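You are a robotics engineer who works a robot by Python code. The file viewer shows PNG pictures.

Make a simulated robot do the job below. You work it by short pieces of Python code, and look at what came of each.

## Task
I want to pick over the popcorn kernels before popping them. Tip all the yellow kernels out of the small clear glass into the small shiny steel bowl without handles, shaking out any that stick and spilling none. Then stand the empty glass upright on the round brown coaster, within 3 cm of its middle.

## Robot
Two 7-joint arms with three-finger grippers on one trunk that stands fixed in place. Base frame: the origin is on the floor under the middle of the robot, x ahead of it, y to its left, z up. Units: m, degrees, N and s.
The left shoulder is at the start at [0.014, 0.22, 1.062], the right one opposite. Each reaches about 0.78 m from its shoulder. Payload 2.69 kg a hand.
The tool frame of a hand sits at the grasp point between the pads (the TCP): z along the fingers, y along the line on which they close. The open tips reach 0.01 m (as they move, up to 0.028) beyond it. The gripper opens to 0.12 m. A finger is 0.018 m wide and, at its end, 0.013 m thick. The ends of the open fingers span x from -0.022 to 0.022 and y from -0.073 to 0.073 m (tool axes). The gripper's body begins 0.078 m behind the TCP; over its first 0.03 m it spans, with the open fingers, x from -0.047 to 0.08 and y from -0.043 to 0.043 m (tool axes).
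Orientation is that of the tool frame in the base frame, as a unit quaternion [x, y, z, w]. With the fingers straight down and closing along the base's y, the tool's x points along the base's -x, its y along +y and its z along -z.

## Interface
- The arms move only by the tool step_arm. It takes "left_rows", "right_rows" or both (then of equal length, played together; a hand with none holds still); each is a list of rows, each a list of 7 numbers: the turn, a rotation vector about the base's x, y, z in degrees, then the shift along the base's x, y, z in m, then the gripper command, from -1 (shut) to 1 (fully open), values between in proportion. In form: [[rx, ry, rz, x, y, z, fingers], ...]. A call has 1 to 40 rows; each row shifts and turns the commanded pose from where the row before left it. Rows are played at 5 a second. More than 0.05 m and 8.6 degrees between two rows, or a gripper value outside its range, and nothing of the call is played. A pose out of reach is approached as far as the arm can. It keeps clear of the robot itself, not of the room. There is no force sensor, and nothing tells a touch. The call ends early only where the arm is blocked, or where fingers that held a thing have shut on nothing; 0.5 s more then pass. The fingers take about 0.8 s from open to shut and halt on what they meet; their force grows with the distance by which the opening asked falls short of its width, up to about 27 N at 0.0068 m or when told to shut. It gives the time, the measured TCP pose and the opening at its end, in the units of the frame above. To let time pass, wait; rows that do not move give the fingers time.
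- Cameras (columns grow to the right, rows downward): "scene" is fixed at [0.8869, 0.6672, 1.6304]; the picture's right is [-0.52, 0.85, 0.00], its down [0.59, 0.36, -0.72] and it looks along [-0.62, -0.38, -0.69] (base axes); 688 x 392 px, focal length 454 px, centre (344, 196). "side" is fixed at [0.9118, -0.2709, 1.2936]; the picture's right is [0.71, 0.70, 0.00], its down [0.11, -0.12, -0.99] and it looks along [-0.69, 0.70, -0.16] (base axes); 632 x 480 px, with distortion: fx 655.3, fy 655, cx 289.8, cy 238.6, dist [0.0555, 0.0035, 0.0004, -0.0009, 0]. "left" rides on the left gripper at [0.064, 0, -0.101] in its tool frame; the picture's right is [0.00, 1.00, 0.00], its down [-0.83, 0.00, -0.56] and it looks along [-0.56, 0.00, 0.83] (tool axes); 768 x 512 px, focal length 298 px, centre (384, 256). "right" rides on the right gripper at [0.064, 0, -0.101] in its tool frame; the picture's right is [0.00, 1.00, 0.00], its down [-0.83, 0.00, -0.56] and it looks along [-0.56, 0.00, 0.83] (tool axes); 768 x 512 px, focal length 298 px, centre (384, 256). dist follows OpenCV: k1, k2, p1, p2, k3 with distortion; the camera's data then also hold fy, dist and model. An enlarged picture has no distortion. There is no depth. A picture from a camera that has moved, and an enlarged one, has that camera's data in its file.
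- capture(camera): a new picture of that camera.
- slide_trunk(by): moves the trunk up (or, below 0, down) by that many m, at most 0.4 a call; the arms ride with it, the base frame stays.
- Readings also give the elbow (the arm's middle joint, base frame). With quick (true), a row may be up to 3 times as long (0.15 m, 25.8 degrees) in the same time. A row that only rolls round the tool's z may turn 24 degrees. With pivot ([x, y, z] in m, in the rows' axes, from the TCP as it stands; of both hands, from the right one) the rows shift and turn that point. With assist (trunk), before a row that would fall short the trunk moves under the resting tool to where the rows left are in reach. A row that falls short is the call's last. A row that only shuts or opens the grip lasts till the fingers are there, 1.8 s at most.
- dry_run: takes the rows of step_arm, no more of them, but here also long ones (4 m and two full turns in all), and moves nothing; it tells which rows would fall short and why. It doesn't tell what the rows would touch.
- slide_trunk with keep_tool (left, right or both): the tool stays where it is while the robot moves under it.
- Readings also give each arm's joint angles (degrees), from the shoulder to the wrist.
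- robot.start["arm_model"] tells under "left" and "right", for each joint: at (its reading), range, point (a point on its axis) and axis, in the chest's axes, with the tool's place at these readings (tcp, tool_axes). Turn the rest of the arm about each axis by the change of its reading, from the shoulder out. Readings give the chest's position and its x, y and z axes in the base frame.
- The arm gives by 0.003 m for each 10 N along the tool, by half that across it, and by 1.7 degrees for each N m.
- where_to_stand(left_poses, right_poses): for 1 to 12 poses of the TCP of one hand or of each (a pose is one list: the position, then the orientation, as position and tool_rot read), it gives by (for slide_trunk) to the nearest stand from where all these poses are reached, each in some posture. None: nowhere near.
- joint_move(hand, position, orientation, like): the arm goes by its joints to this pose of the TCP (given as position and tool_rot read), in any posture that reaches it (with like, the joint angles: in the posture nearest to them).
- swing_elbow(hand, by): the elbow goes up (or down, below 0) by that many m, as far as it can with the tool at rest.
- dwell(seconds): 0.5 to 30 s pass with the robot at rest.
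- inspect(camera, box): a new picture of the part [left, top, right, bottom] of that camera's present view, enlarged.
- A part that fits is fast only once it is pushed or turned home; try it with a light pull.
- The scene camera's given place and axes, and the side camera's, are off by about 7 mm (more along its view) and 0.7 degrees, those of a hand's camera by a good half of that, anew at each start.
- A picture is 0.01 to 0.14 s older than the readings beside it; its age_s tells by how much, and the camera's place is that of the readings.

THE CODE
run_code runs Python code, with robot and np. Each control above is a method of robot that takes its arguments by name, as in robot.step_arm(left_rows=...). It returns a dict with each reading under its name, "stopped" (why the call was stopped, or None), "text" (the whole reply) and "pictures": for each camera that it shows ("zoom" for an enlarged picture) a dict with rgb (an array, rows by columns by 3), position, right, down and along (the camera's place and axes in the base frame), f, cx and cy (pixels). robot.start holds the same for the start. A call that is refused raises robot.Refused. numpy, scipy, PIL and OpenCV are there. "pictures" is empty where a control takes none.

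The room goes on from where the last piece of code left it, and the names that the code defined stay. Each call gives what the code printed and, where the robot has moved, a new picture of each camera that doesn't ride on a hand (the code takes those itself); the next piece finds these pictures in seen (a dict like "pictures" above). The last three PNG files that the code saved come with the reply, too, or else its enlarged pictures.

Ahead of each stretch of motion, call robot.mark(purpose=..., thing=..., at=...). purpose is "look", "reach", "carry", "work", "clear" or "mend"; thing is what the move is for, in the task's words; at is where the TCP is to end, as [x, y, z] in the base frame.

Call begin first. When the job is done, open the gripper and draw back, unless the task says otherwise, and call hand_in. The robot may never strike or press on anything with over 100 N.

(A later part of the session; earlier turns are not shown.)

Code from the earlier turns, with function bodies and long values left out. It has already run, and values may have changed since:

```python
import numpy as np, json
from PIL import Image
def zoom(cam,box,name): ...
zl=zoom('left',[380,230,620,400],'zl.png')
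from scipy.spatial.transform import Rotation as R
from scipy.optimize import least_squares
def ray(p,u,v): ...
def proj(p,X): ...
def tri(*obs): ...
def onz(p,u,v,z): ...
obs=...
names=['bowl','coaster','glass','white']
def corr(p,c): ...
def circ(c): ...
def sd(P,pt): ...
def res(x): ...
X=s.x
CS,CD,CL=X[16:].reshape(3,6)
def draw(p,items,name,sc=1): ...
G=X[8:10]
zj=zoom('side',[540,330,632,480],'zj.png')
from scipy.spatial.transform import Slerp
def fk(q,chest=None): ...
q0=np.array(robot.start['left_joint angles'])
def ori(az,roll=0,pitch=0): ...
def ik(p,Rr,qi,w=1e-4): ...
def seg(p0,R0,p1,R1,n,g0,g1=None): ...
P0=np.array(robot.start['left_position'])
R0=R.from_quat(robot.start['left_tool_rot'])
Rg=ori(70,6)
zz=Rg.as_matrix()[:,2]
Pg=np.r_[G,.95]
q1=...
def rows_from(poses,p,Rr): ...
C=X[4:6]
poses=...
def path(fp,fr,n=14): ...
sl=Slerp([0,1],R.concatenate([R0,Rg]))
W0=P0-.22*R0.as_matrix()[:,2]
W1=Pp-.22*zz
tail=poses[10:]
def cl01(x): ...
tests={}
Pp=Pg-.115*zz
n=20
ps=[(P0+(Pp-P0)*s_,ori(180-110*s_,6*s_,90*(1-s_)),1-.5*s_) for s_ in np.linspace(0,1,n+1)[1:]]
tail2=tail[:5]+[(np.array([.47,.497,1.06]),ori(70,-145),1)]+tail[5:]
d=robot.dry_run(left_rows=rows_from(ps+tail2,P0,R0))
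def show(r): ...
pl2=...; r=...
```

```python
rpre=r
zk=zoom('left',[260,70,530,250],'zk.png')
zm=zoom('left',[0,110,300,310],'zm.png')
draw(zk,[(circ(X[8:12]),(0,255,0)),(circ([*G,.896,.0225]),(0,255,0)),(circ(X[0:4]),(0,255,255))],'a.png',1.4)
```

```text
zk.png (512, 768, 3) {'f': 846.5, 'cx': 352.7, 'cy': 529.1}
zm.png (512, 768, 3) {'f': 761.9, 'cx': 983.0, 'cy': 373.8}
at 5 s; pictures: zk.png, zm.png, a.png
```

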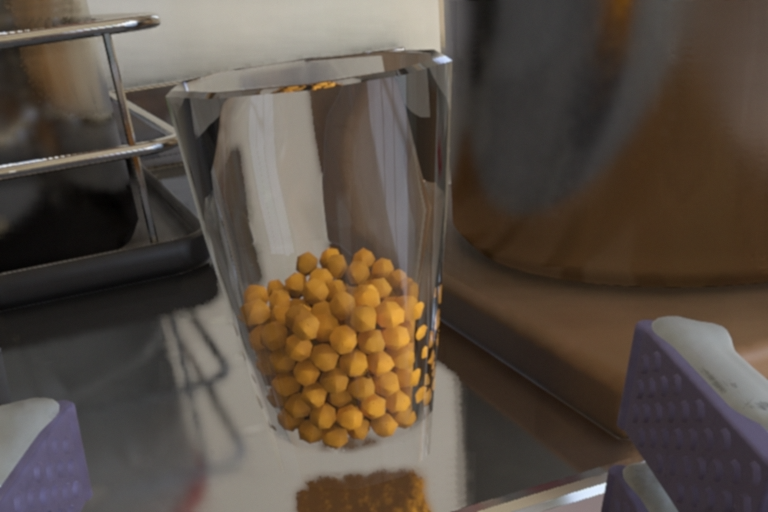

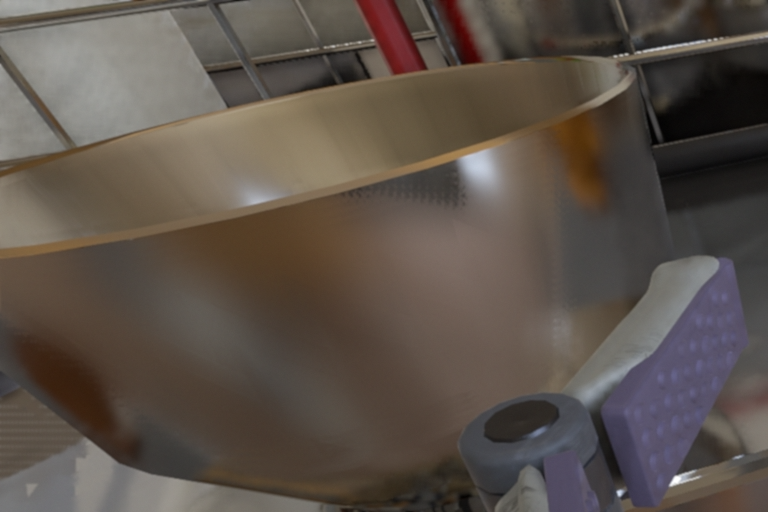

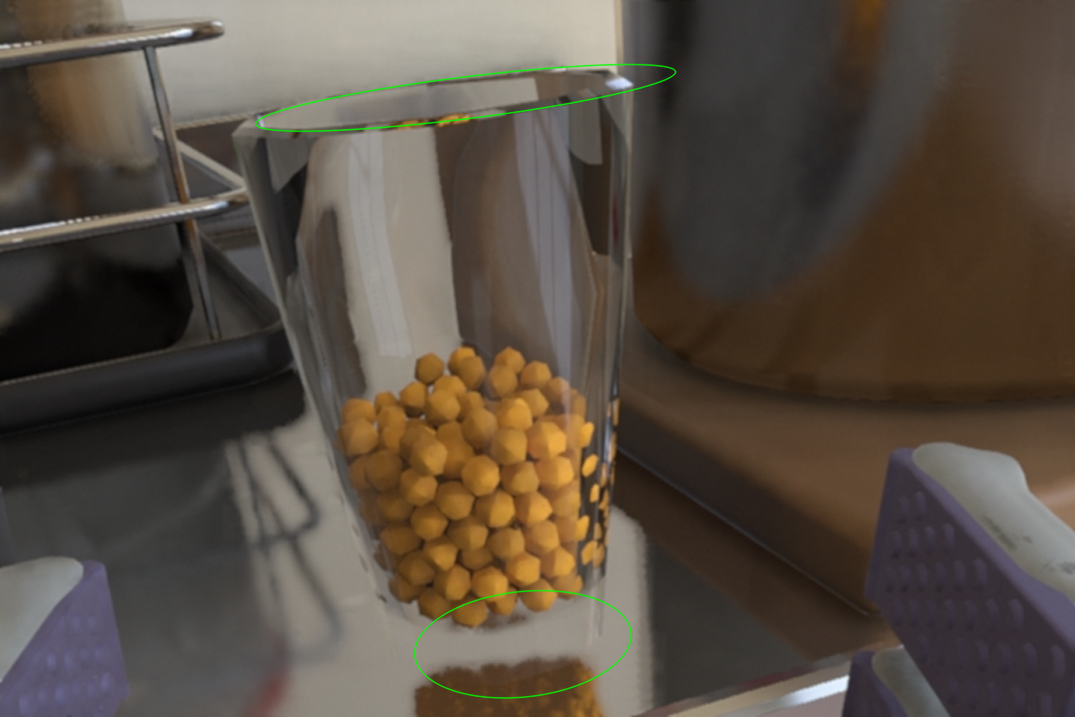

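```python
zn=zoom('side',[390,385,540,480],'zn.png')
zo=zoom('scene',[235,245,365,350],'zo.png')
zp=zoom('left',[230,160,560,340],'zp.png')
Pt=np.array(rpre['left_position']);Rt=R.from_quat(rpre['left_tool_rot'])
def pads(w,zt):
    out=[]
    for y,x0_,x1_ in[(-w,-.009,.009),(w,.004,.022),(w,-.022,-.004)]:
        out.append(np.array([[x0_,y,zt],[x1_,y,zt],[x1_,y,zt-.045],[x0_,y,zt-.045],[x0_,y,zt]]))
    return out
it=[(Pt+Rt.apply(p),(0,255,0)) for p in pads(.045,.021)]
draw(corr(zn,CD),it,'a.png',1.5);draw(corr(zo,CS),it,'b.png',1.5);draw(zp,it,'c.png',1.5)
print(Rt.inv().apply(zp['position']-Pt))
```

```text
zn.png (479, 632, 3) {'f': 2790.9, 'cx': -423.3, 'cy': -579.0}
zo.png (392, 688, 3) {'f': 1695.9, 'cx': 508.3, 'cy': -182.9}
zp.png (512, 768, 3) {'f': 692.6, 'cx': 358.4, 'cy': 270.0}
[ 0.06328512  0.00043778 -0.10022865]
at 5 s; pictures: a.png, b.png, c.png
```

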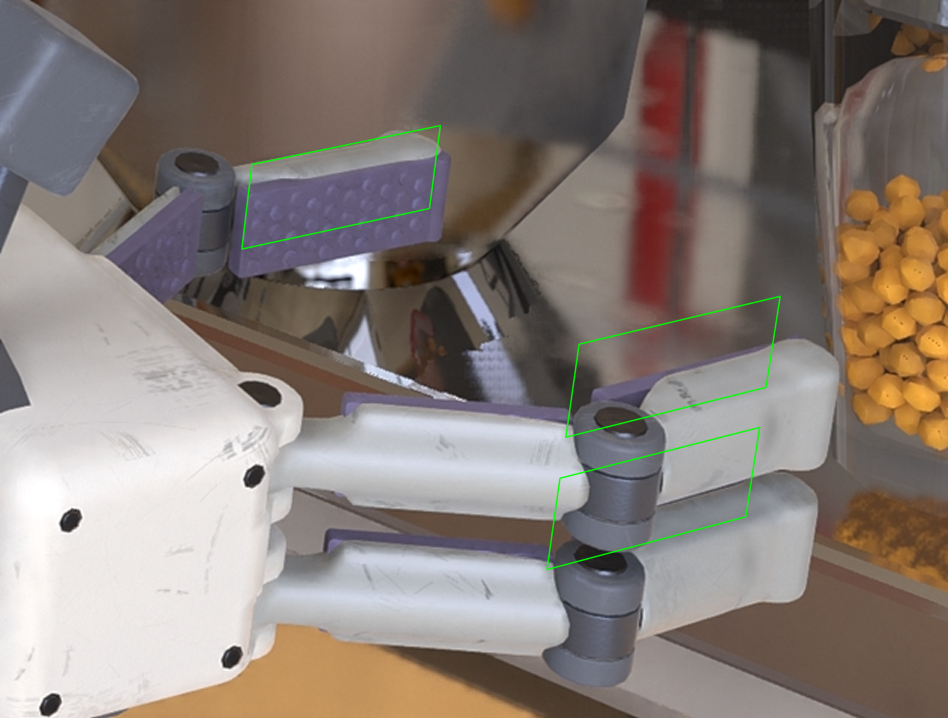

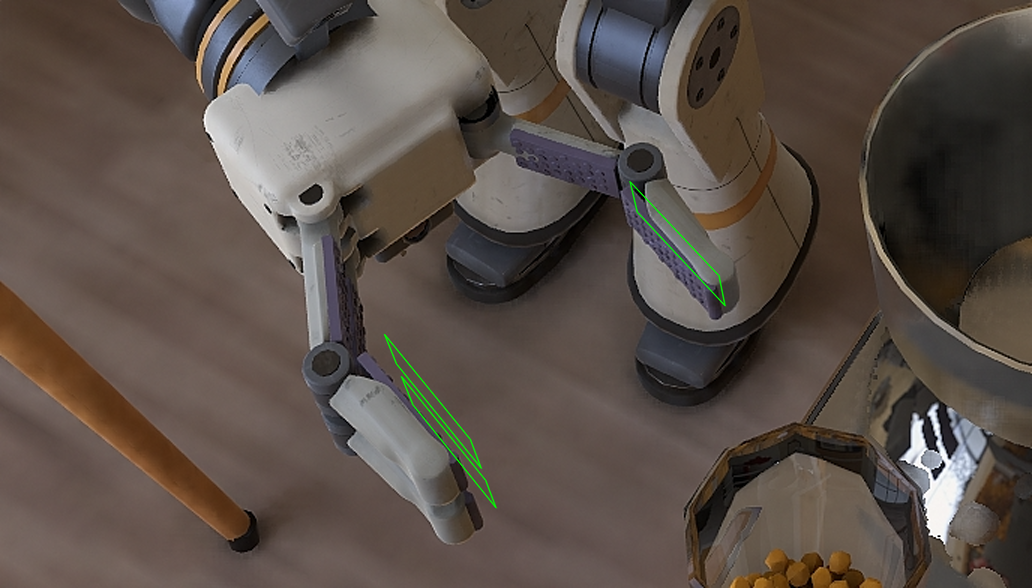

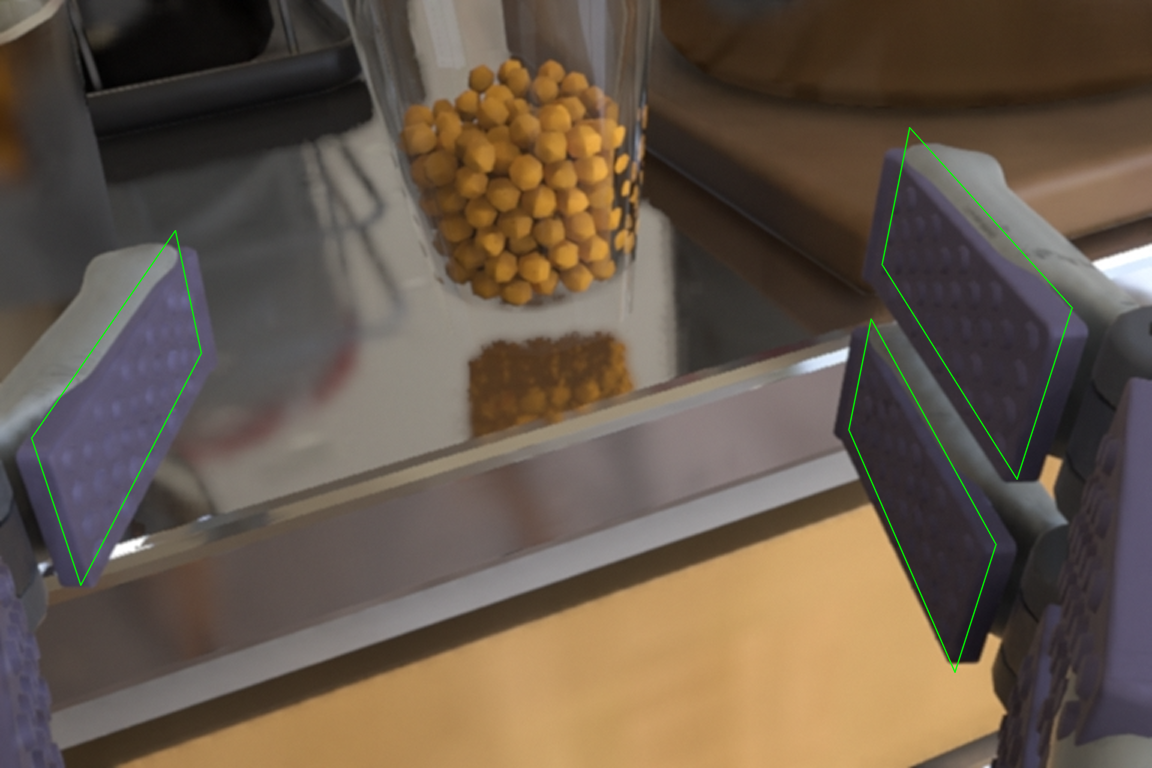

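```python
def corrh(p,c):
    A=np.c_[p['right'],p['down'],p['along']]
    return corr(p,np.r_[A@c[:3],A@c[3:]])
def CC(ci,p,x): 
    c=x[16+6*ci:22+6*ci]; return corrh(p,c) if ci==2 else corr(p,c)
obs2=obs+[('glass',2,zk,[(166,96),(178,84),(230,70),(305,60),(400,49),(435,51),(452,61),(400,74),(300,89),(215,97)]),
('bowl',2,zm,[(0,172),(100,141),(250,104),(400,75),(520,59),(600,57),(636,72),(590,107),(450,160),(300,200),(150,235),(20,257)])]
def feats(x):
    xk,yk,zk_,zt,yb,zb,yp=x[34:41]
    sk=[xk,-yk,zk_];dk=[xk+.013,yk,zk_];bp=[x[41],yb,zb]
    return [(sk,1,zn,(197/1.5,164/1.5)),(dk,1,zn,(620/1.5,423/1.5)),(bp,1,zn,(260/1.5,394/1.5)),([.009,-yp,zt],1,zn,(449/1.5,154/1.5)),([-.009,-yp,zt],1,zn,(441/1.5,238/1.5)),
    (sk,0,zo,(640/1.5,160/1.5)),(dk,0,zo,(327/1.5,362/1.5)),(bp,0,zo,(312/1.5,196/1.5)),([-.009,-yp,zt],0,zo,(716/1.5,319/1.5)),
    (sk,2,pl2,(203,274)),(dk,2,pl2,(575,236)),(bp,2,pl2,(577,404)),
    ([.009,-yp,zt],2,zp,(196/1.5,250/1.5)),([-.009,-yp,zt],2,zp,(215/1.5,362/1.5)),([.022,yp,zt],2,zp,(886/1.5,151/1.5)),([.004,yp,zt],2,zp,(865/1.5,275/1.5)),([-.004,yp,zt],2,zp,(853/1.5,333/1.5)),([-.022,yp,zt],2,zp,(835/1.5,432/1.5))]
def res2(x):
    out=[]
    for n,ci,p,pts in obs2:
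        c=x[4*names.index(n):][:4]; P=proj(CC(ci,p,x),circ(c))
        out+=[sd(P,np.array(pt,float))/2 for pt in pts]
    for f_,ci,p,uv in feats(x):
        out+=list((proj(CC(ci,p,x),Pt+x[42:45]+Rt.apply(f_))[0]-uv)/2)
    for ci,s in enumerate([1,1,.55]):
        c=x[16+6*ci:22+6*ci]; out+=list(c[:3]/(.005*s))+list(c[3:]/np.radians(.45*s))
    out+=[(x[34]-.010)/.002,(x[37]-.022)/.003]+list(x[42:45]/.0007)
    return np.array(out)
s=least_squares(res2,np.r_[X[:28],np.zeros(6),.01,.053,-.028,.022,.03,-.08,.045,.025,0,0,0],x_scale=.01,loss='soft_l1');X2=s.x
cov=np.linalg.inv(s.jac.T@s.jac)
for i,n in enumerate(names):print(n,X2[4*i:4*i+4].round(4),np.sqrt(np.diag(cov))[4*i:4*i+4].round(4))
print(X2[16:34].reshape(3,6).round(4),X2[34:].round(4),np.abs(s.fun).max(),s.fun.std())
G=X2[8:10];B=X2[0:2];C=X2[4:6]
draw(CC(2,zk,X2),[(circ(X2[8:12]),(0,255,0)),(circ([*G,X2[10]-.1,.0225]),(0,255,0))],'a.png',1.4)
print('board',tri((CC(2,zl,X2),183,233),(CC(1,zj,X2),478,440)), 'board foot',onz(CC(2,zk,X2),620,437,.9),onz(CC(2,zk,X2),450,325,.9))
print('edge',onz(CC(2,pl2,X2),300,285,.9),onz(CC(2,pl2,X2),460,238,.9),onz(CC(2,pl2,X2),20,372,.9))
```

```text
bowl [0.4345 0.5118 0.986  0.0714] [0.0008 0.0011 0.0008 0.0003]
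coaster [0.2801 0.4874 0.9068 0.0476] [0.001  0.0013 0.0011 0.0004]
glass [0.5886 0.4999 1.0011 0.0338] [0.0008 0.001  0.0007 0.0002]
white [0.228  0.6365 0.9568 0.0676] [0.0014 0.0018 0.0013 0.0005]
[[-0.0021  0.0012 -0.003  -0.0036 -0.0041 -0.0085]
 [ 0.0011  0.0015  0.0021  0.0019 -0.0064  0.0107]
 [-0.0006 -0.0005 -0.009   0.0016  0.0058  0.0029]] [ 0.0102  0.0584 -0.0294  0.0211  0.0302 -0.0815  0.0456  0.0232  0.0003
 -0.0001 -0.0001] 3.259088322839645 0.569825356865464
board (array([0.652 , 0.4617, 0.9135]), [0.0049, 0.0049]) board foot [0.65847786 0.46741635 0.9       ] [0.65761396 0.57717507 0.9       ]
edge [0.511055   0.45631813 0.9       ] [0.63388068 0.45524954 0.9       ] [0.35822414 0.45335996 0.9       ]
at 5 s; pictures: a.png
```

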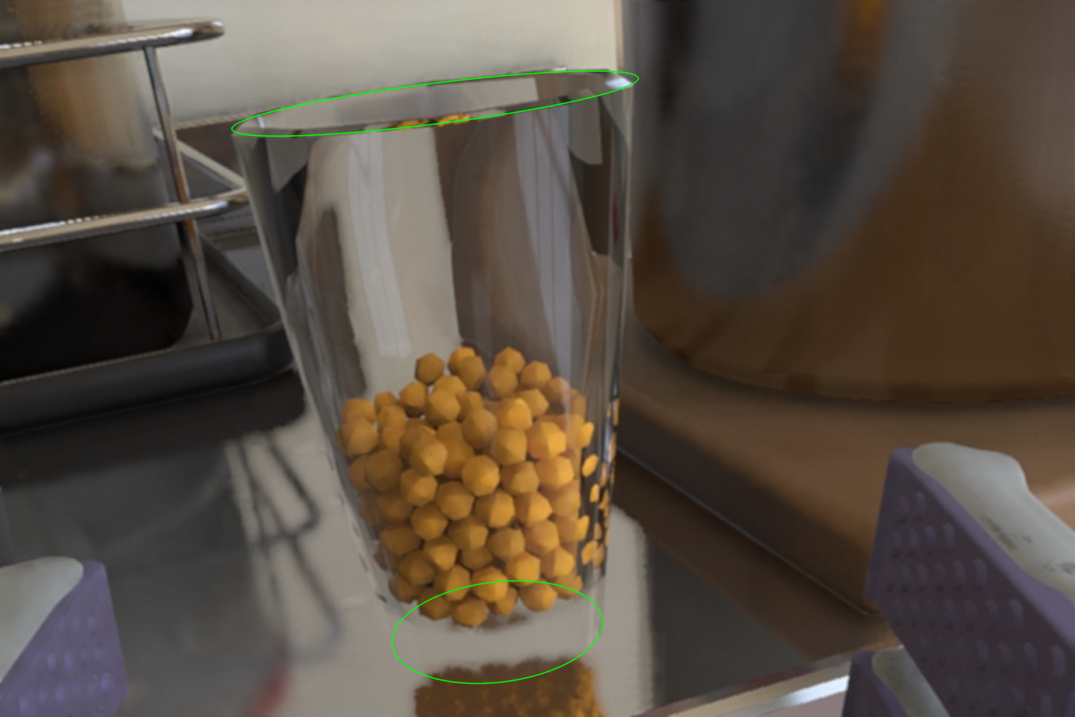

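```python
Pg=np.r_[G,.951]-.002*zz
cur=(Pt.copy(),Rt)
ps=[(Pt+(Pg-Pt)*s_,Rg,g) for s_,g in zip([.15,.35,.55,.72,.86,.95,1],[.45,.4,.4,.4,.4,.4,.4])]+[(Pg,Rg,.1),(Pg,Rg,-.4)]
robot.mark(purpose='reach',thing='small clear glass',at=[float(v) for v in Pg])
r=robot.step_arm(left_rows=rows_from(ps,*cur));show(r);cur=(Pg,Rg);rgr=r
print(Pg,np.degrees((R.from_quat(r['left_tool_rot'])*Rg.inv()).as_rotvec()))
pl3=robot.capture(camera='left')['pictures']['left']
it=[(circ(X2[8:12]),(0,255,0)),(circ([*G,X2[10]-.1,.0225]),(0,255,0))]
draw(CC(2,pl3,X2),it,'a.png',1.3)
za=robot.inspect(camera='scene',box=[270,302,428,392])['pictures']['zoom'];draw(CC(0,za,X2),it,'b.png',1.4)
zb=robot.inspect(camera='side',box=[474,345,632,480])['pictures']['zoom'];draw(CC(1,zb,X2),it,'c.png',1.4)
```

```text
None [0.5902, 0.4989, 0.9491] 0.0576 [115.3, 0.1, -17.1, 57.7, -96.2, -61.5, -47.5] [0.3034, 0.2301, 1.1047] 8.0
[0.58792773 0.49800103 0.951     ] [ 0.03912476 -0.0119001  -0.1244305 ]
at 8 s; pictures: scene, side, a.png, b.png, c.png
```

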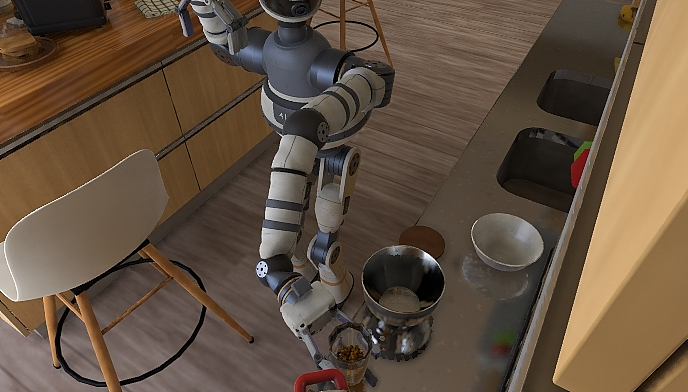

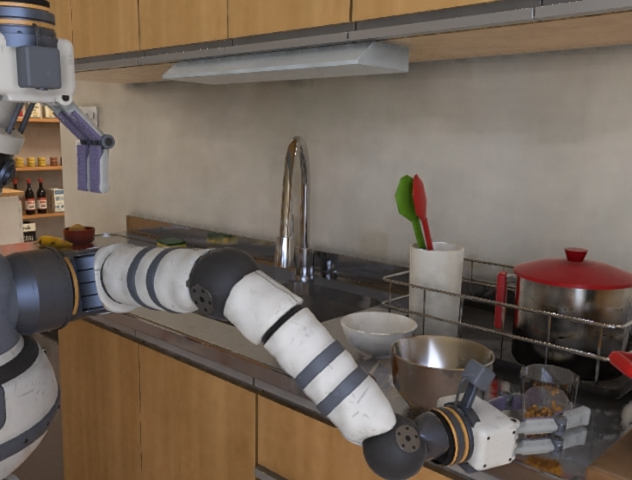

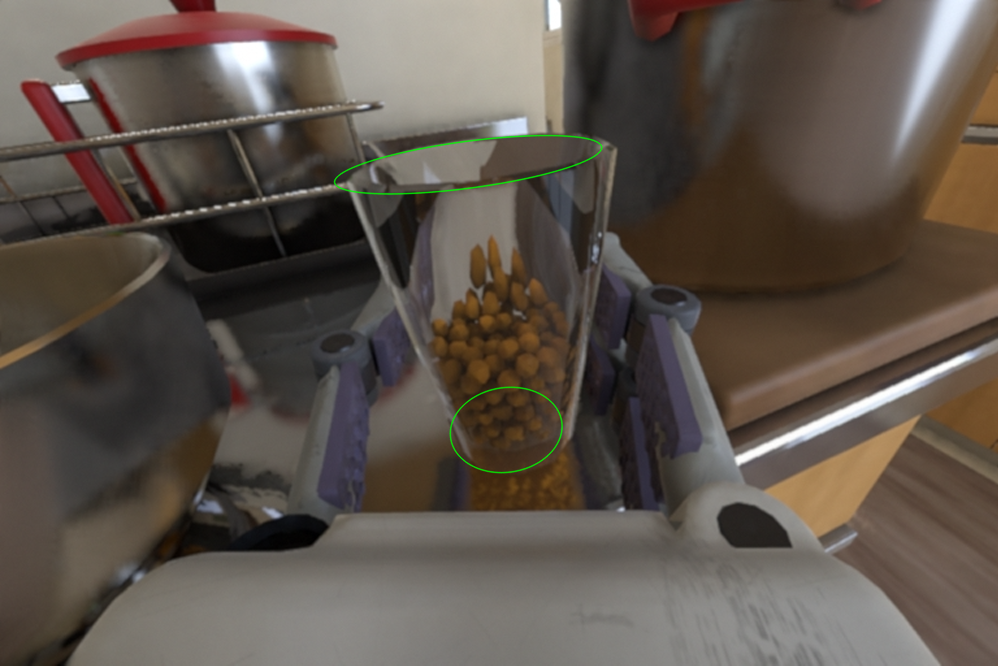

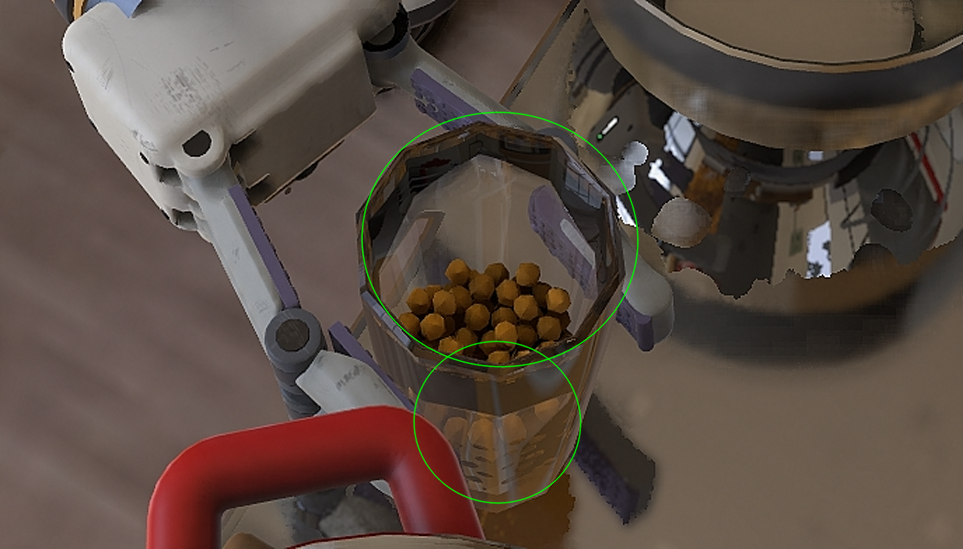

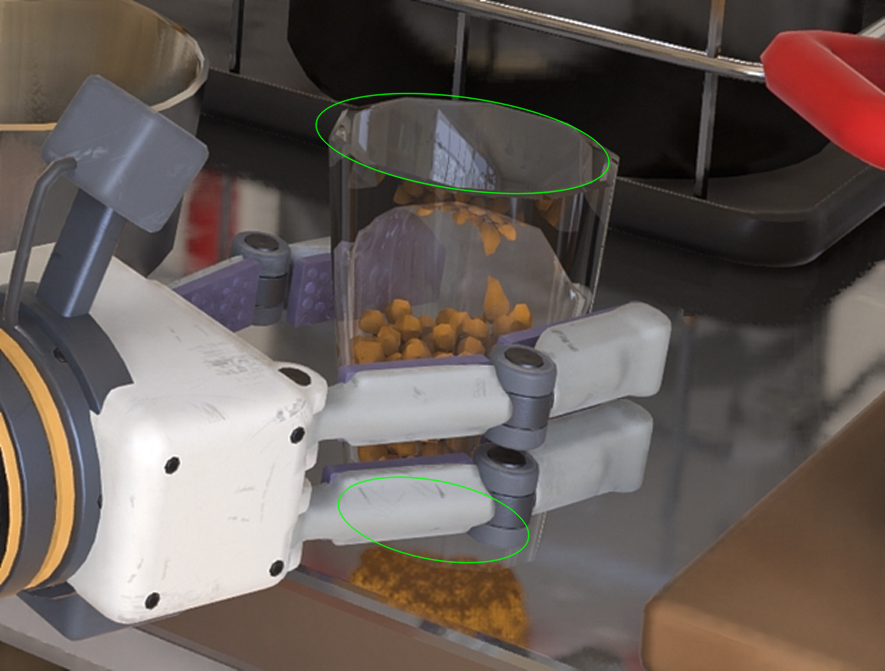

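```python
Pm=np.array(rgr['left_position']);Rm_=R.from_quat(rgr['left_tool_rot'])
Gn=np.array([.5918,.4995])
toT=lambda P:Rm_.inv().apply(np.atleast_2d(P)-Pm)
t36=np.linspace(0,2*np.pi,37)
glassT=toT(np.vstack([np.c_[Gn[0]+(.0228+.011*f)*np.cos(t36),Gn[1]+(.0228+.011*f)*np.sin(t36),0*t36+.9+.101*f] for f in np.linspace(0,1,26)]))
u70=np.array([-np.sin(np.radians(70)),np.cos(np.radians(70)),0])
lipT=toT(np.r_[Gn,1.001]+.033*u70)[0];baseT=toT(np.r_[Gn,.9])[0];rimT=toT(np.r_[Gn,1.001])[0]
def box(x0_,x1_,y0,y1,z0,z1_,d=.004):
    return np.array(np.meshgrid(*[np.linspace(a,b,int(abs(b-a)/d)+2) for a,b in((x0_,x1_),(y0,y1),(z0,z1_))])).reshape(3,-1).T
handT=np.vstack([box(-.009,.009,-.029,-.046,-.02,.028),box(-.011,.011,-.033,-.052,-.034,-.014),box(-.009,.009,-.025,-.047,-.08,-.03),
 box(-.022,.022,.029,.046,-.02,.028),box(-.024,.024,.025,.052,-.08,-.014),box(-.047,.04,-.043,.043,-.15,-.078,.008),box(.04,.1,-.025,.025,-.14,-.085,.006)])
prof=np.array([(.0714,.986),(.069,.945),(.033,.9)]);prof=np.vstack([np.linspace(prof[0],prof[1],20),np.linspace(prof[1],prof[2],25)])
def clear(p,Rr):
    out=[]
    for S in(glassT,handT):
        W=p+Rr.apply(S);rz=np.c_[np.hypot(*(W[:,:2]-B).T),W[:,2]]
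        out.append(np.sqrt(((rz[:,None]-prof[None])**2).sum(2)).min())
    return out
def pour_pose(thd,h,z,az=75):
    a=np.radians(az);u=np.array([-np.sin(a),np.cos(a),0]);Rr=ori(az,6-thd)
    return np.r_[B,z]+h*u-Rr.apply(lipT),Rr
print(lipT,baseT)
for thd,h in[(30,-.05),(45,-.035),(55,-.028),(65,-.024),(75,-.022),(85,-.022),(95,-.022),(105,-.022),(115,-.02),(125,-.018),(135,-.016)]:
    for z in np.arange(1.1,.94,-.001):
        c=clear(*pour_pose(thd,h,z))
        if min(c)<.009:break
    print(thd,h,round(z,3),np.round(c,3),pour_pose(thd,h,z)[0].round(3))
```

```text
[ 0.04829951 -0.0369572   0.00107918] [-0.04869609  0.00642312  0.00107887]
30 -0.05 1.055 [0.023 0.009] [0.534 0.484 1.026]
45 -0.035 1.05 [0.026 0.009] [0.525 0.486 1.036]
55 -0.028 1.045 [0.03  0.009] [0.52  0.488 1.041]
65 -0.024 1.038 [0.033 0.009] [0.516 0.489 1.045]
75 -0.022 1.03 [0.035 0.009] [0.512 0.49  1.047]
85 -0.022 1.019 [0.033 0.008] [0.508 0.491 1.046]
95 -0.022 1.01 [0.032 0.008] [0.503 0.492 1.046]
105 -0.022 1.003 [0.033 0.008] [0.496 0.494 1.047]
115 -0.02 0.996 [0.034 0.008] [0.486 0.497 1.047]
125 -0.018 0.989 [0.037 0.009] [0.475 0.5   1.045]
135 -0.016 0.98 [0.039 0.009] [0.463 0.503 1.039]
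at 8 s; pictures: none, as the robot has not moved
```

```python
def pp(thd):
    h=np.interp(thd,[30,45,55,65,105,135],[-.055,-.036,-.029,-.026,-.025,-.018])
    p,Rr=pour_pose(thd,h,1.0);p[2]=np.interp(thd,[30,50,65,120,135],[1.036,1.044,1.047,1.047,1.045]);return p,Rr
from scipy.interpolate import PchipInterpolator
cur=(Pm.copy(),Rm_)
kn=[0,2,5,8,11,15]
kp=PchipInterpolator(kn,np.array([Pm,Pm+[-.001,0,.014],[.582,.494,1.0],[.562,.487,1.024],pp(30)[0],pp(50)[0]]))
kt=PchipInterpolator(kn,[0,0,4,15,30,50]);ka=PchipInterpolator(kn,[70,70,71,73.5,75,75])
ps=[(kp(i),ori(float(ka(i)),6-float(kt(i))),-.4) for i in range(1,16)]
print([round(min(clear(p,Rr)),3) for p,Rr,_ in ps]);print([round(min(clear(*pp(t))),3) for t in range(50,140,5)])
rest=[(*pp(t),-.4) for t in(70,90,110,135,110,80,50)]+[(np.array([.44,.488,1.07]),ori(80,-10),-.4),(np.array([.35,.487,1.065]),ori(86,6),-.4),(np.r_[C,1.02],ori(90,6),-.4),(np.r_[C,.956],ori(90,6),-.4),(np.r_[C[0],C[1]-.09,.96],ori(90,6),.5)]
d=robot.dry_run(left_rows=rows_from(ps+rest,*cur));print(d['text'])
if 'every row' in d['text']:
    robot.mark(purpose='carry',thing='small clear glass to the steel bowl',at=[float(v) for v in ps[-1][0]])
    r=robot.step_arm(left_rows=rows_from(ps,*cur));show(r);cur=ps[-1][:2];print(cur[0])
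def look(r,sb=[315,235,465,375],db=[385,270,575,430]):
    p=np.array(r['left_position']);Rr=R.from_quat(r['left_tool_rot'])
    it=[(p+Rr.apply(glassT[-37:]),(0,255,0)),(p+Rr.apply(glassT[:37]),(0,255,0))]
    global la,lb,lc
    la=robot.capture(camera='left')['pictures']['left'];draw(CC(2,la,X2),it,'a.png',1.3)
    lb=robot.inspect(camera='scene',box=sb)['pictures']['zoom'];draw(CC(0,lb,X2),it[:1],'b.png',1.4)
    lc=robot.inspect(camera='side',box=db)['pictures']['zoom'];draw(CC(1,lc,X2),it[:1],'c.png',1.4)
look(r)
```

```text
[np.float64(0.029), np.float64(0.027), np.float64(0.026), np.float64(0.024), np.float64(0.022), np.float64(0.022), np.float64(0.021), np.float64(0.021), np.float64(0.02), np.float64(0.02), np.float64(0.019), np.float64(0.018), np.float64(0.017), np.float64(0.016), np.float64(0.014)]
[np.float64(0.014), np.float64(0.013), np.float64(0.011), np.float64(0.011), np.float64(0.01), np.float64(0.01), np.float64(0.01), np.float64(0.01), np.float64(0.009), np.float64(0.009), np.float64(0.008), np.float64(0.008), np.float64(0.008), np.float64(0.008), np.float64(0.009), np.float64(0.01), np.float64(0.011), np.float64(0.013)]
every row is in reach
None [0.5232, 0.4858, 1.0422] 0.0576 [138.2, -3.3, -14.5, 84.0, -97.0, -65.9, 4.5] [0.2664, 0.2136, 1.2112] 11.8
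[0.52366522 0.48681078 1.044     ]
at 12 s; pictures: scene, side, a.png, b.png, c.png
```

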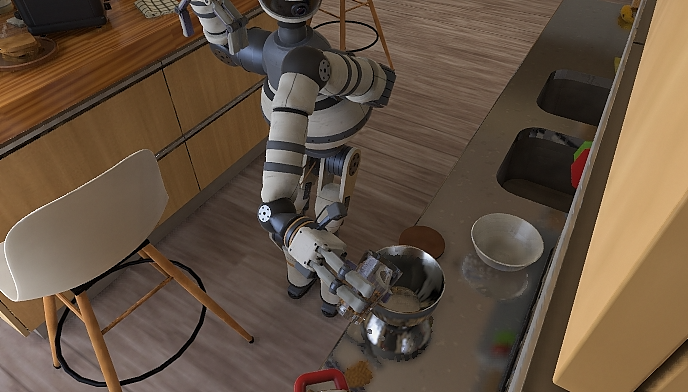

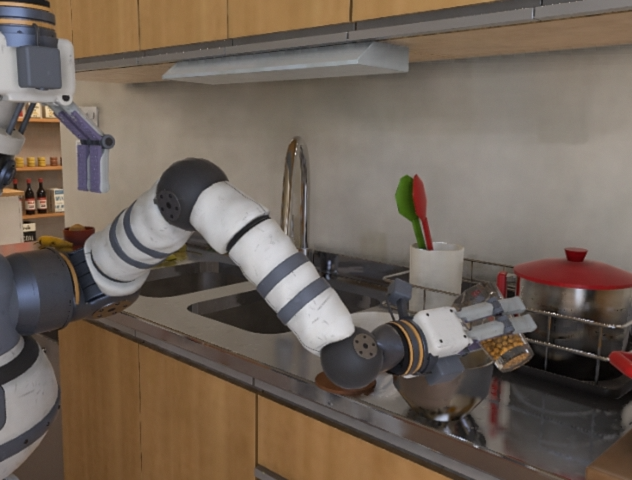

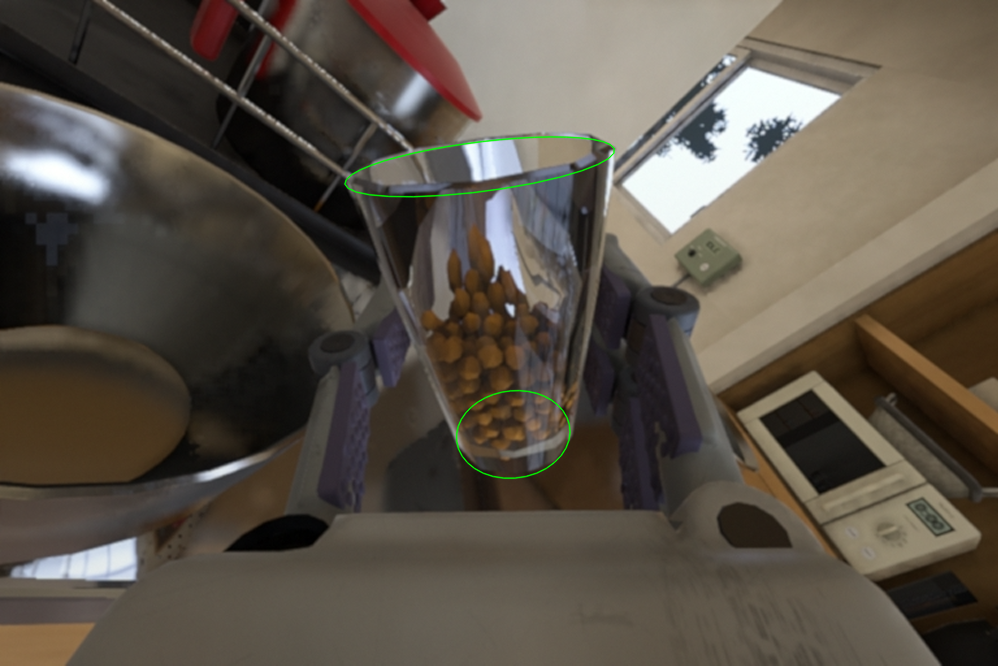

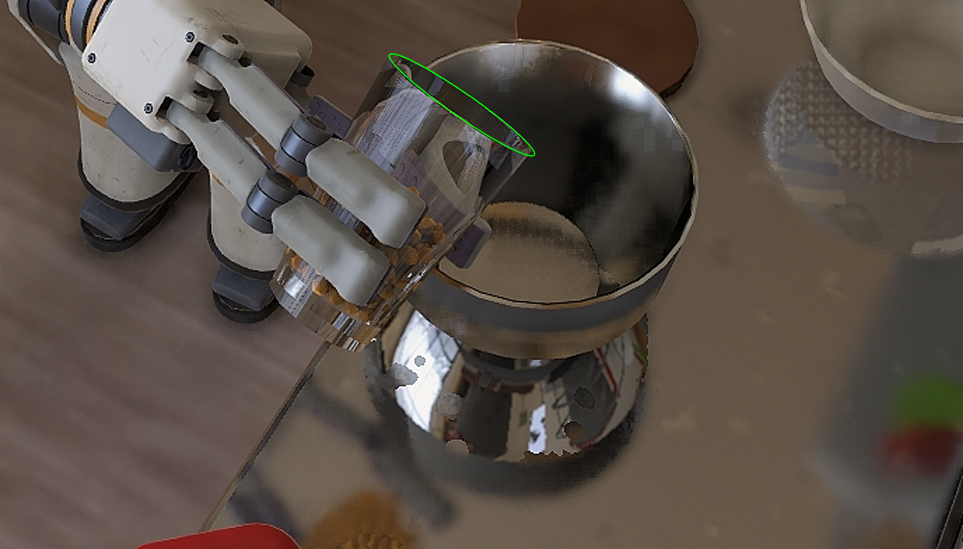

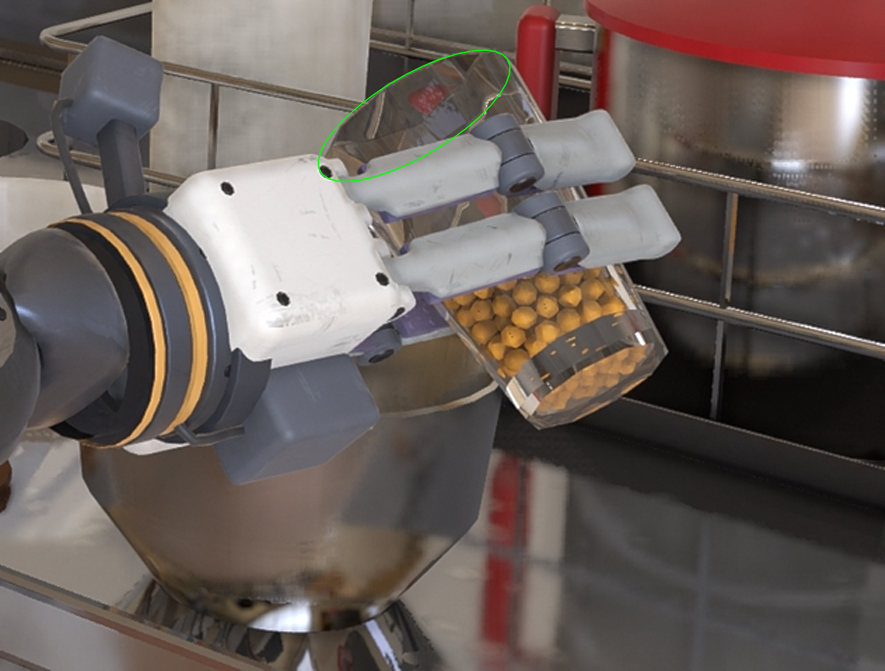

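```python
cur=(np.array(r['left_position']),R.from_quat(r['left_tool_rot']))
ths=[53,57,61,64,67]+list(np.arange(69,105.1,1.5))
ps=[(*pp(t),-.4) for t in ths]
robot.mark(purpose='work',thing='yellow kernels into the steel bowl',at=[float(v) for v in ps[-1][0]])
r=robot.step_arm(left_rows=rows_from(ps,*cur));show(r);cur=ps[-1][:2];print(cur[0])
look(r)
```

```text
None [0.4989, 0.4941, 1.0486] 0.0576 [143.0, -1.0, -12.8, 91.8, -101.7, -67.6, 63.0] [0.2551, 0.2221, 1.2317] 18.6
[0.49882841 0.49346579 1.047     ]
at 22 s; pictures: scene, side, a.png, b.png, c.png
```

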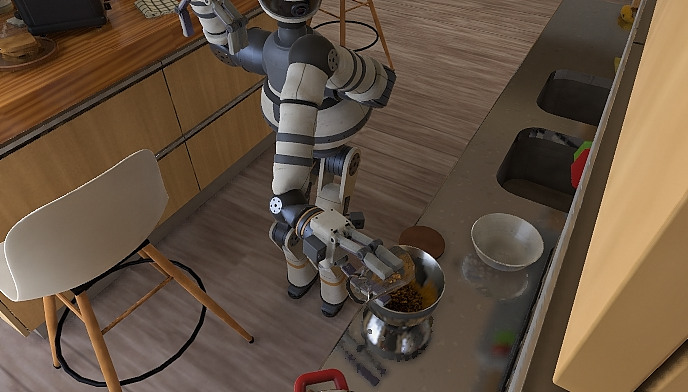

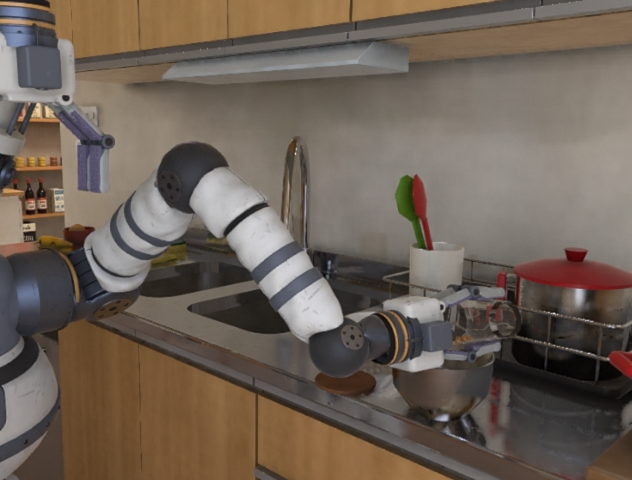

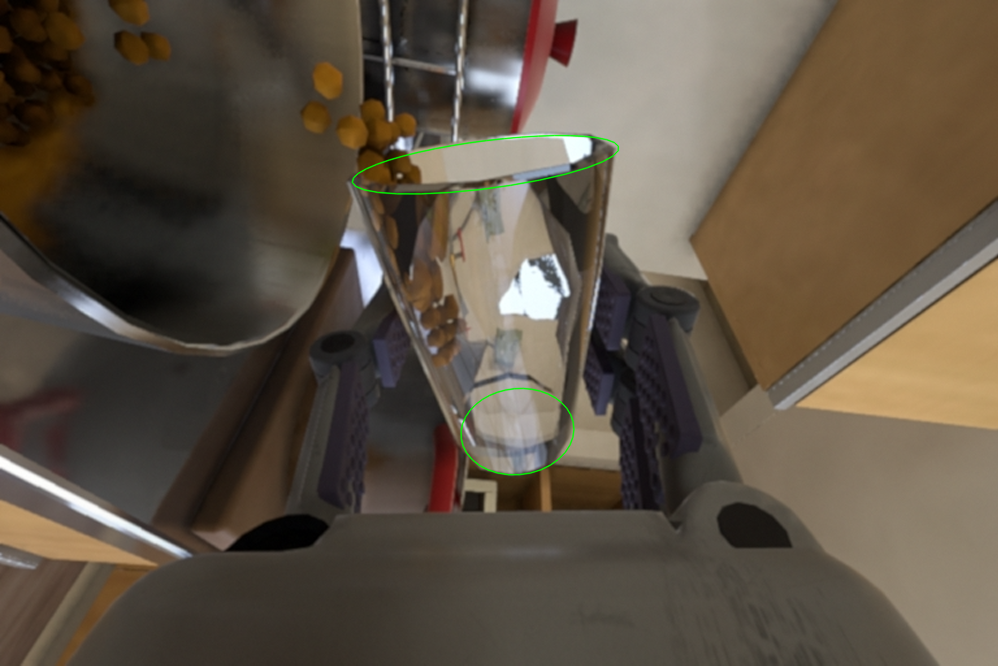

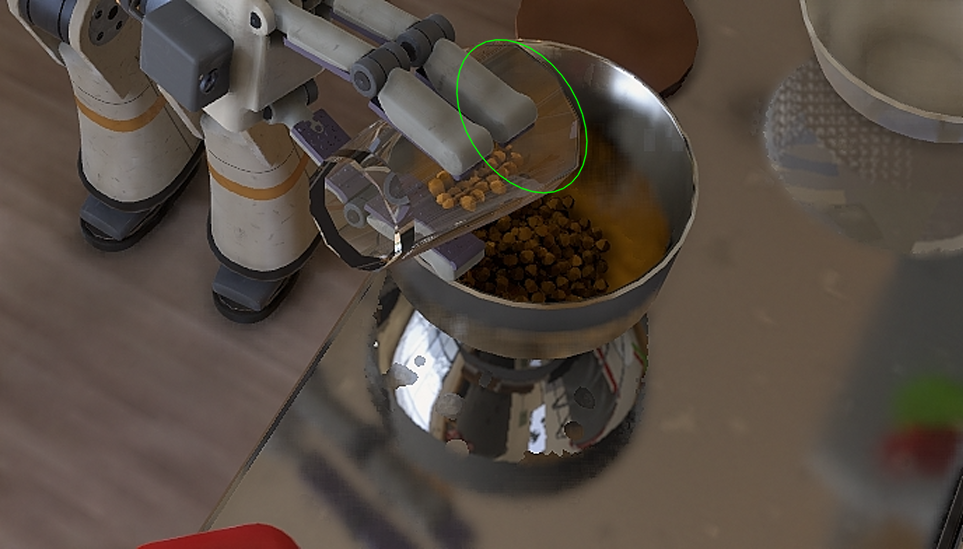

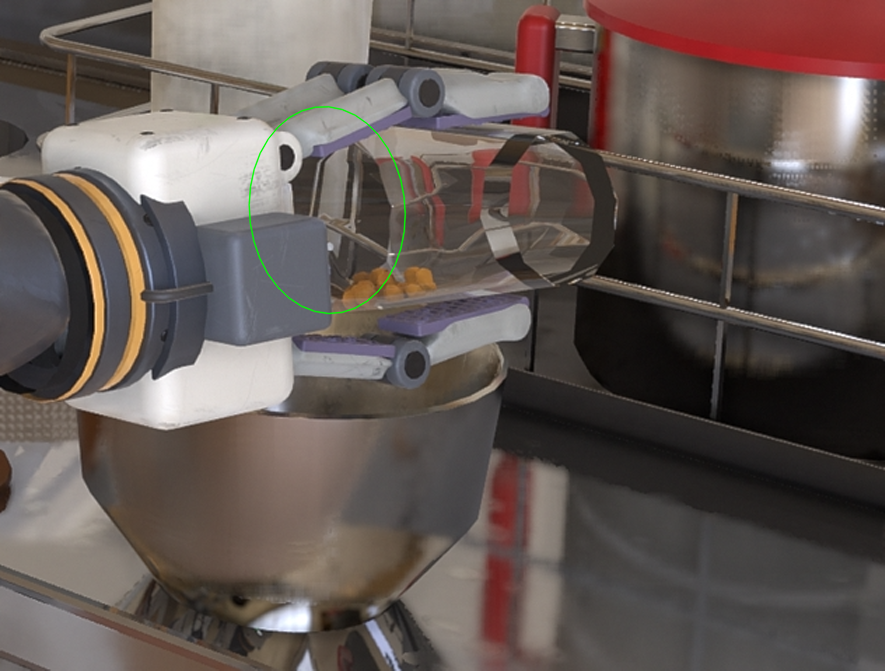

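```python
ps=[(*pp(t),-.4) for t in [107,110,113,117,121,125,129,133,135]]
robot.mark(purpose='work',thing='yellow kernels into the steel bowl',at=[float(v) for v in ps[-1][0]])
r=robot.step_arm(left_rows=rows_from(ps,*cur));show(r);cur=ps[-1][:2];print(cur[0])
zoom('left',[200,60,560,390],'a.png');zoom('scene',[325,225,465,345],'b.png');zoom('side',[385,260,555,410],'c.png');
```

```text
None [0.4644, 0.5028, 1.0456] 0.0576 [146.6, 1.2, -12.5, 100.9, -106.4, -69.9, 98.7] [0.237, 0.2341, 1.2501] 24.6
[0.4653633  0.50243274 1.045     ]
a.png (512, 768, 3) {'f': 461.8, 'cx': 390.2, 'cy': 304.1}
b.png (392, 688, 3) {'f': 1483.9, 'cx': 177.4, 'cy': -94.7}
c.png (479, 632, 3) {'f': 2099.7, 'cx': -257.3, 'cy': -67.9}
at 25 s; pictures: scene, side, a.png, b.png, c.png
```

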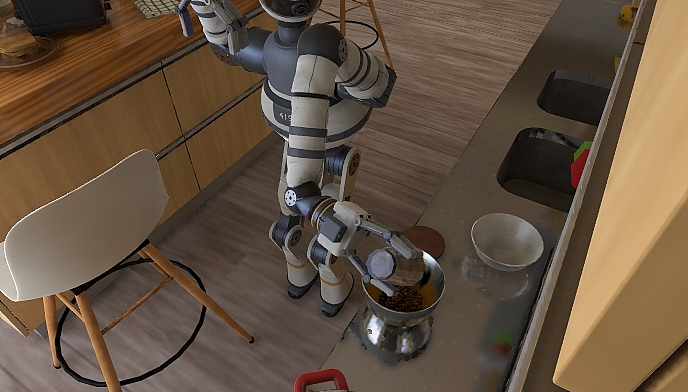

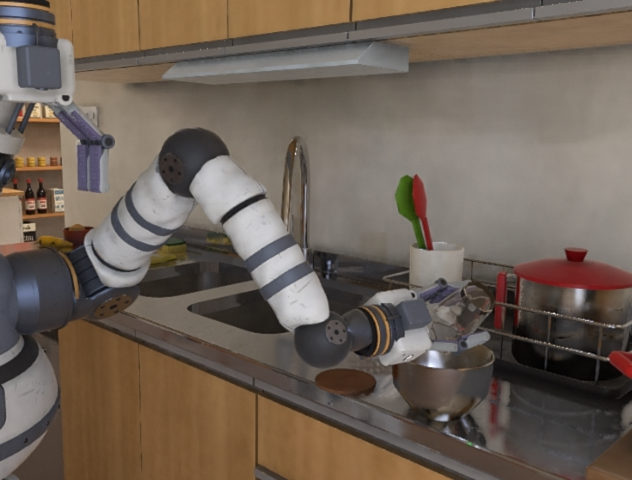

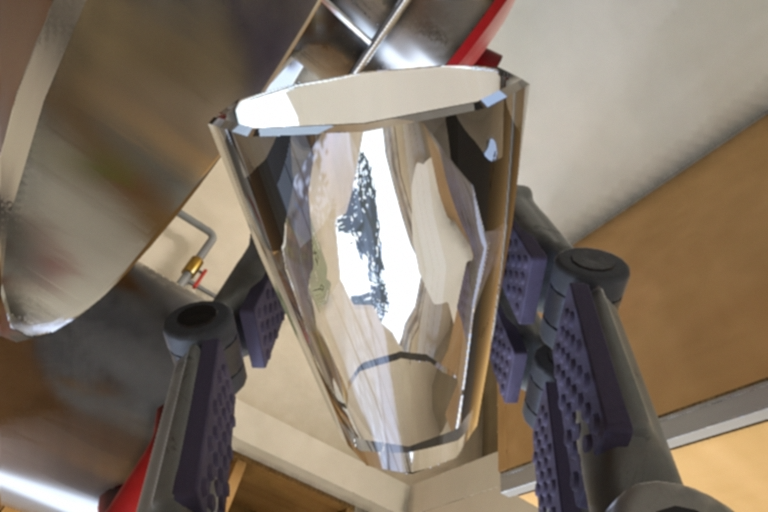

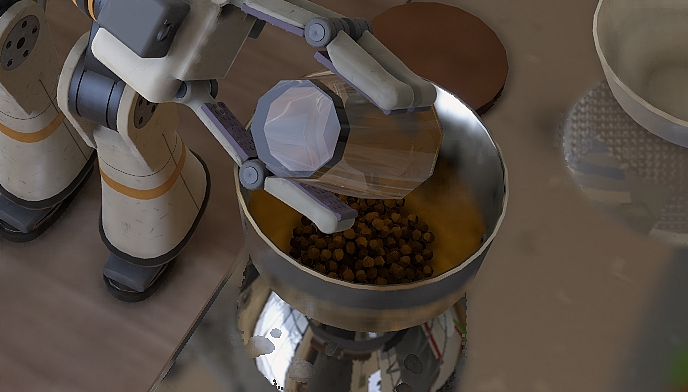

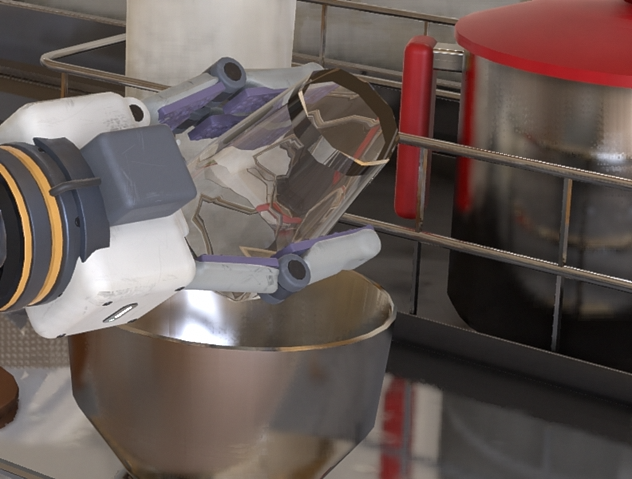

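```python
cur=(np.array(r['left_position']),R.from_quat(r['left_tool_rot']))
Rp=ori(88,6);Pc=np.r_[C,.907]-Rp.apply(baseT)
kn=[0,4,9,14,18,21,25]
kp=PchipInterpolator(kn,np.array([cur[0],[.458,.498,1.066],[.425,.492,1.074],[.36,.487,1.068],[.30,Pc[1],1.045],[Pc[0]+.002,Pc[1],1.01],Pc+[0,0,.012]]))
kt=PchipInterpolator([0,1,17,19,25],[135,129,5,0,0]);ka=PchipInterpolator([0,20,25],[75,88,88])
ps=[(kp(i),ori(float(ka(i)),6-float(kt(i))),-.4) for i in range(1,26)]
rows=rows_from(ps,*cur)
cc=[float(round(min(clear(p,Rr)),3)) for p,Rr,_ in ps];print(cc,max(np.linalg.norm(x[:3]) for x in rows),Pc)
d=robot.dry_run(left_rows=rows_from(ps+[(Pc,Rp,-.4),(Pc,Rp,.45),(Pc+[0,-.09,.01],Rp,.45)],*cur));print(d['text'])
if 'every row' in d['text'] and min(cc)>.011 and max(np.linalg.norm(x[:3]) for x in rows)<8.6:
    robot.mark(purpose='carry',thing='empty glass to the round brown coaster',at=[float(v) for v in Pc])
    r=robot.step_arm(left_rows=rows);show(r);cur=ps[-1][:2];print(cur[0])
    look(r,[355,160,485,280],[270,280,420,420])
```

```text
[0.015, 0.02, 0.027, 0.032, 0.034, 0.037, 0.039, 0.04, 0.038, 0.039, 0.044, 0.042, 0.032, 0.03, 0.032, 0.029, 0.032, 0.038, 0.035, 0.036, 0.037, 0.037, 0.037, 0.036, 0.035] 9.341015940337243 [0.27877556 0.48633586 0.95610073]
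every row is in reach
at 25 s; pictures: scene, side
```

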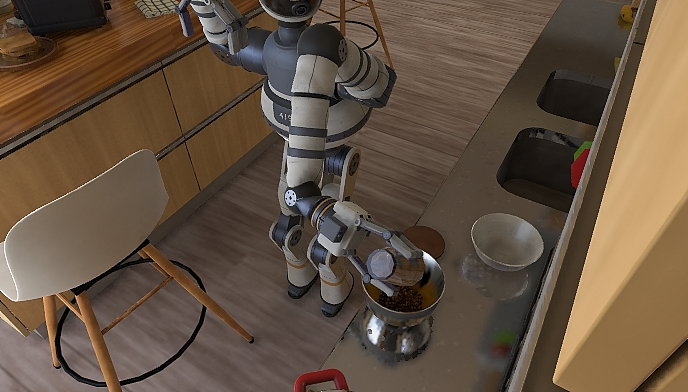

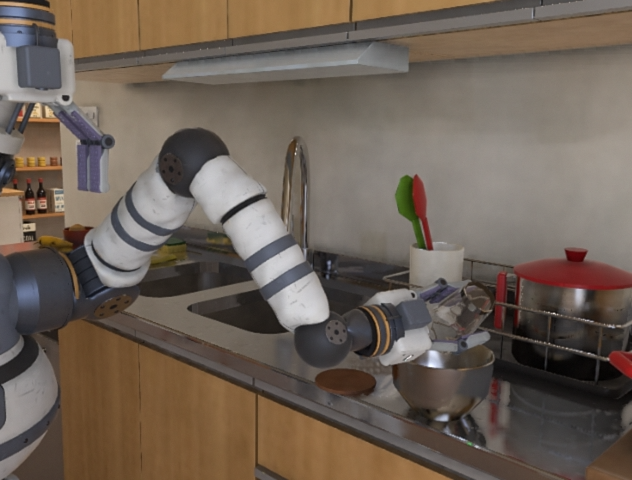

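```python
ps=[(kp(i),ori(float(ka(i)),6-float(kt(i))),-.4) for i in np.linspace(0,25,29)[1:]]
rows=rows_from(ps,*cur);print(max(np.linalg.norm(x[:3]) for x in rows))
robot.mark(purpose='carry',thing='empty glass to the round brown coaster',at=[float(v) for v in Pc])
r=robot.step_arm(left_rows=rows);show(r);cur=ps[-1][:2];print(cur[0],np.degrees((R.from_quat(r['left_tool_rot'])*Rp.inv()).as_rotvec()))
look(r,[355,160,485,280],[270,280,420,420])
```

```text
8.340318510893203
None [0.2785, 0.487, 0.9686] 0.0576 [141.6, -7.3, -15.1, 132.4, -96.7, -73.5, -3.3] [0.2536, 0.1908, 1.2308] 30.6
[0.27877556 0.48633586 0.96810073] [-0.44372861 -0.26172938  0.18763836]
at 31 s; pictures: scene, side, a.png, b.png, c.png
```

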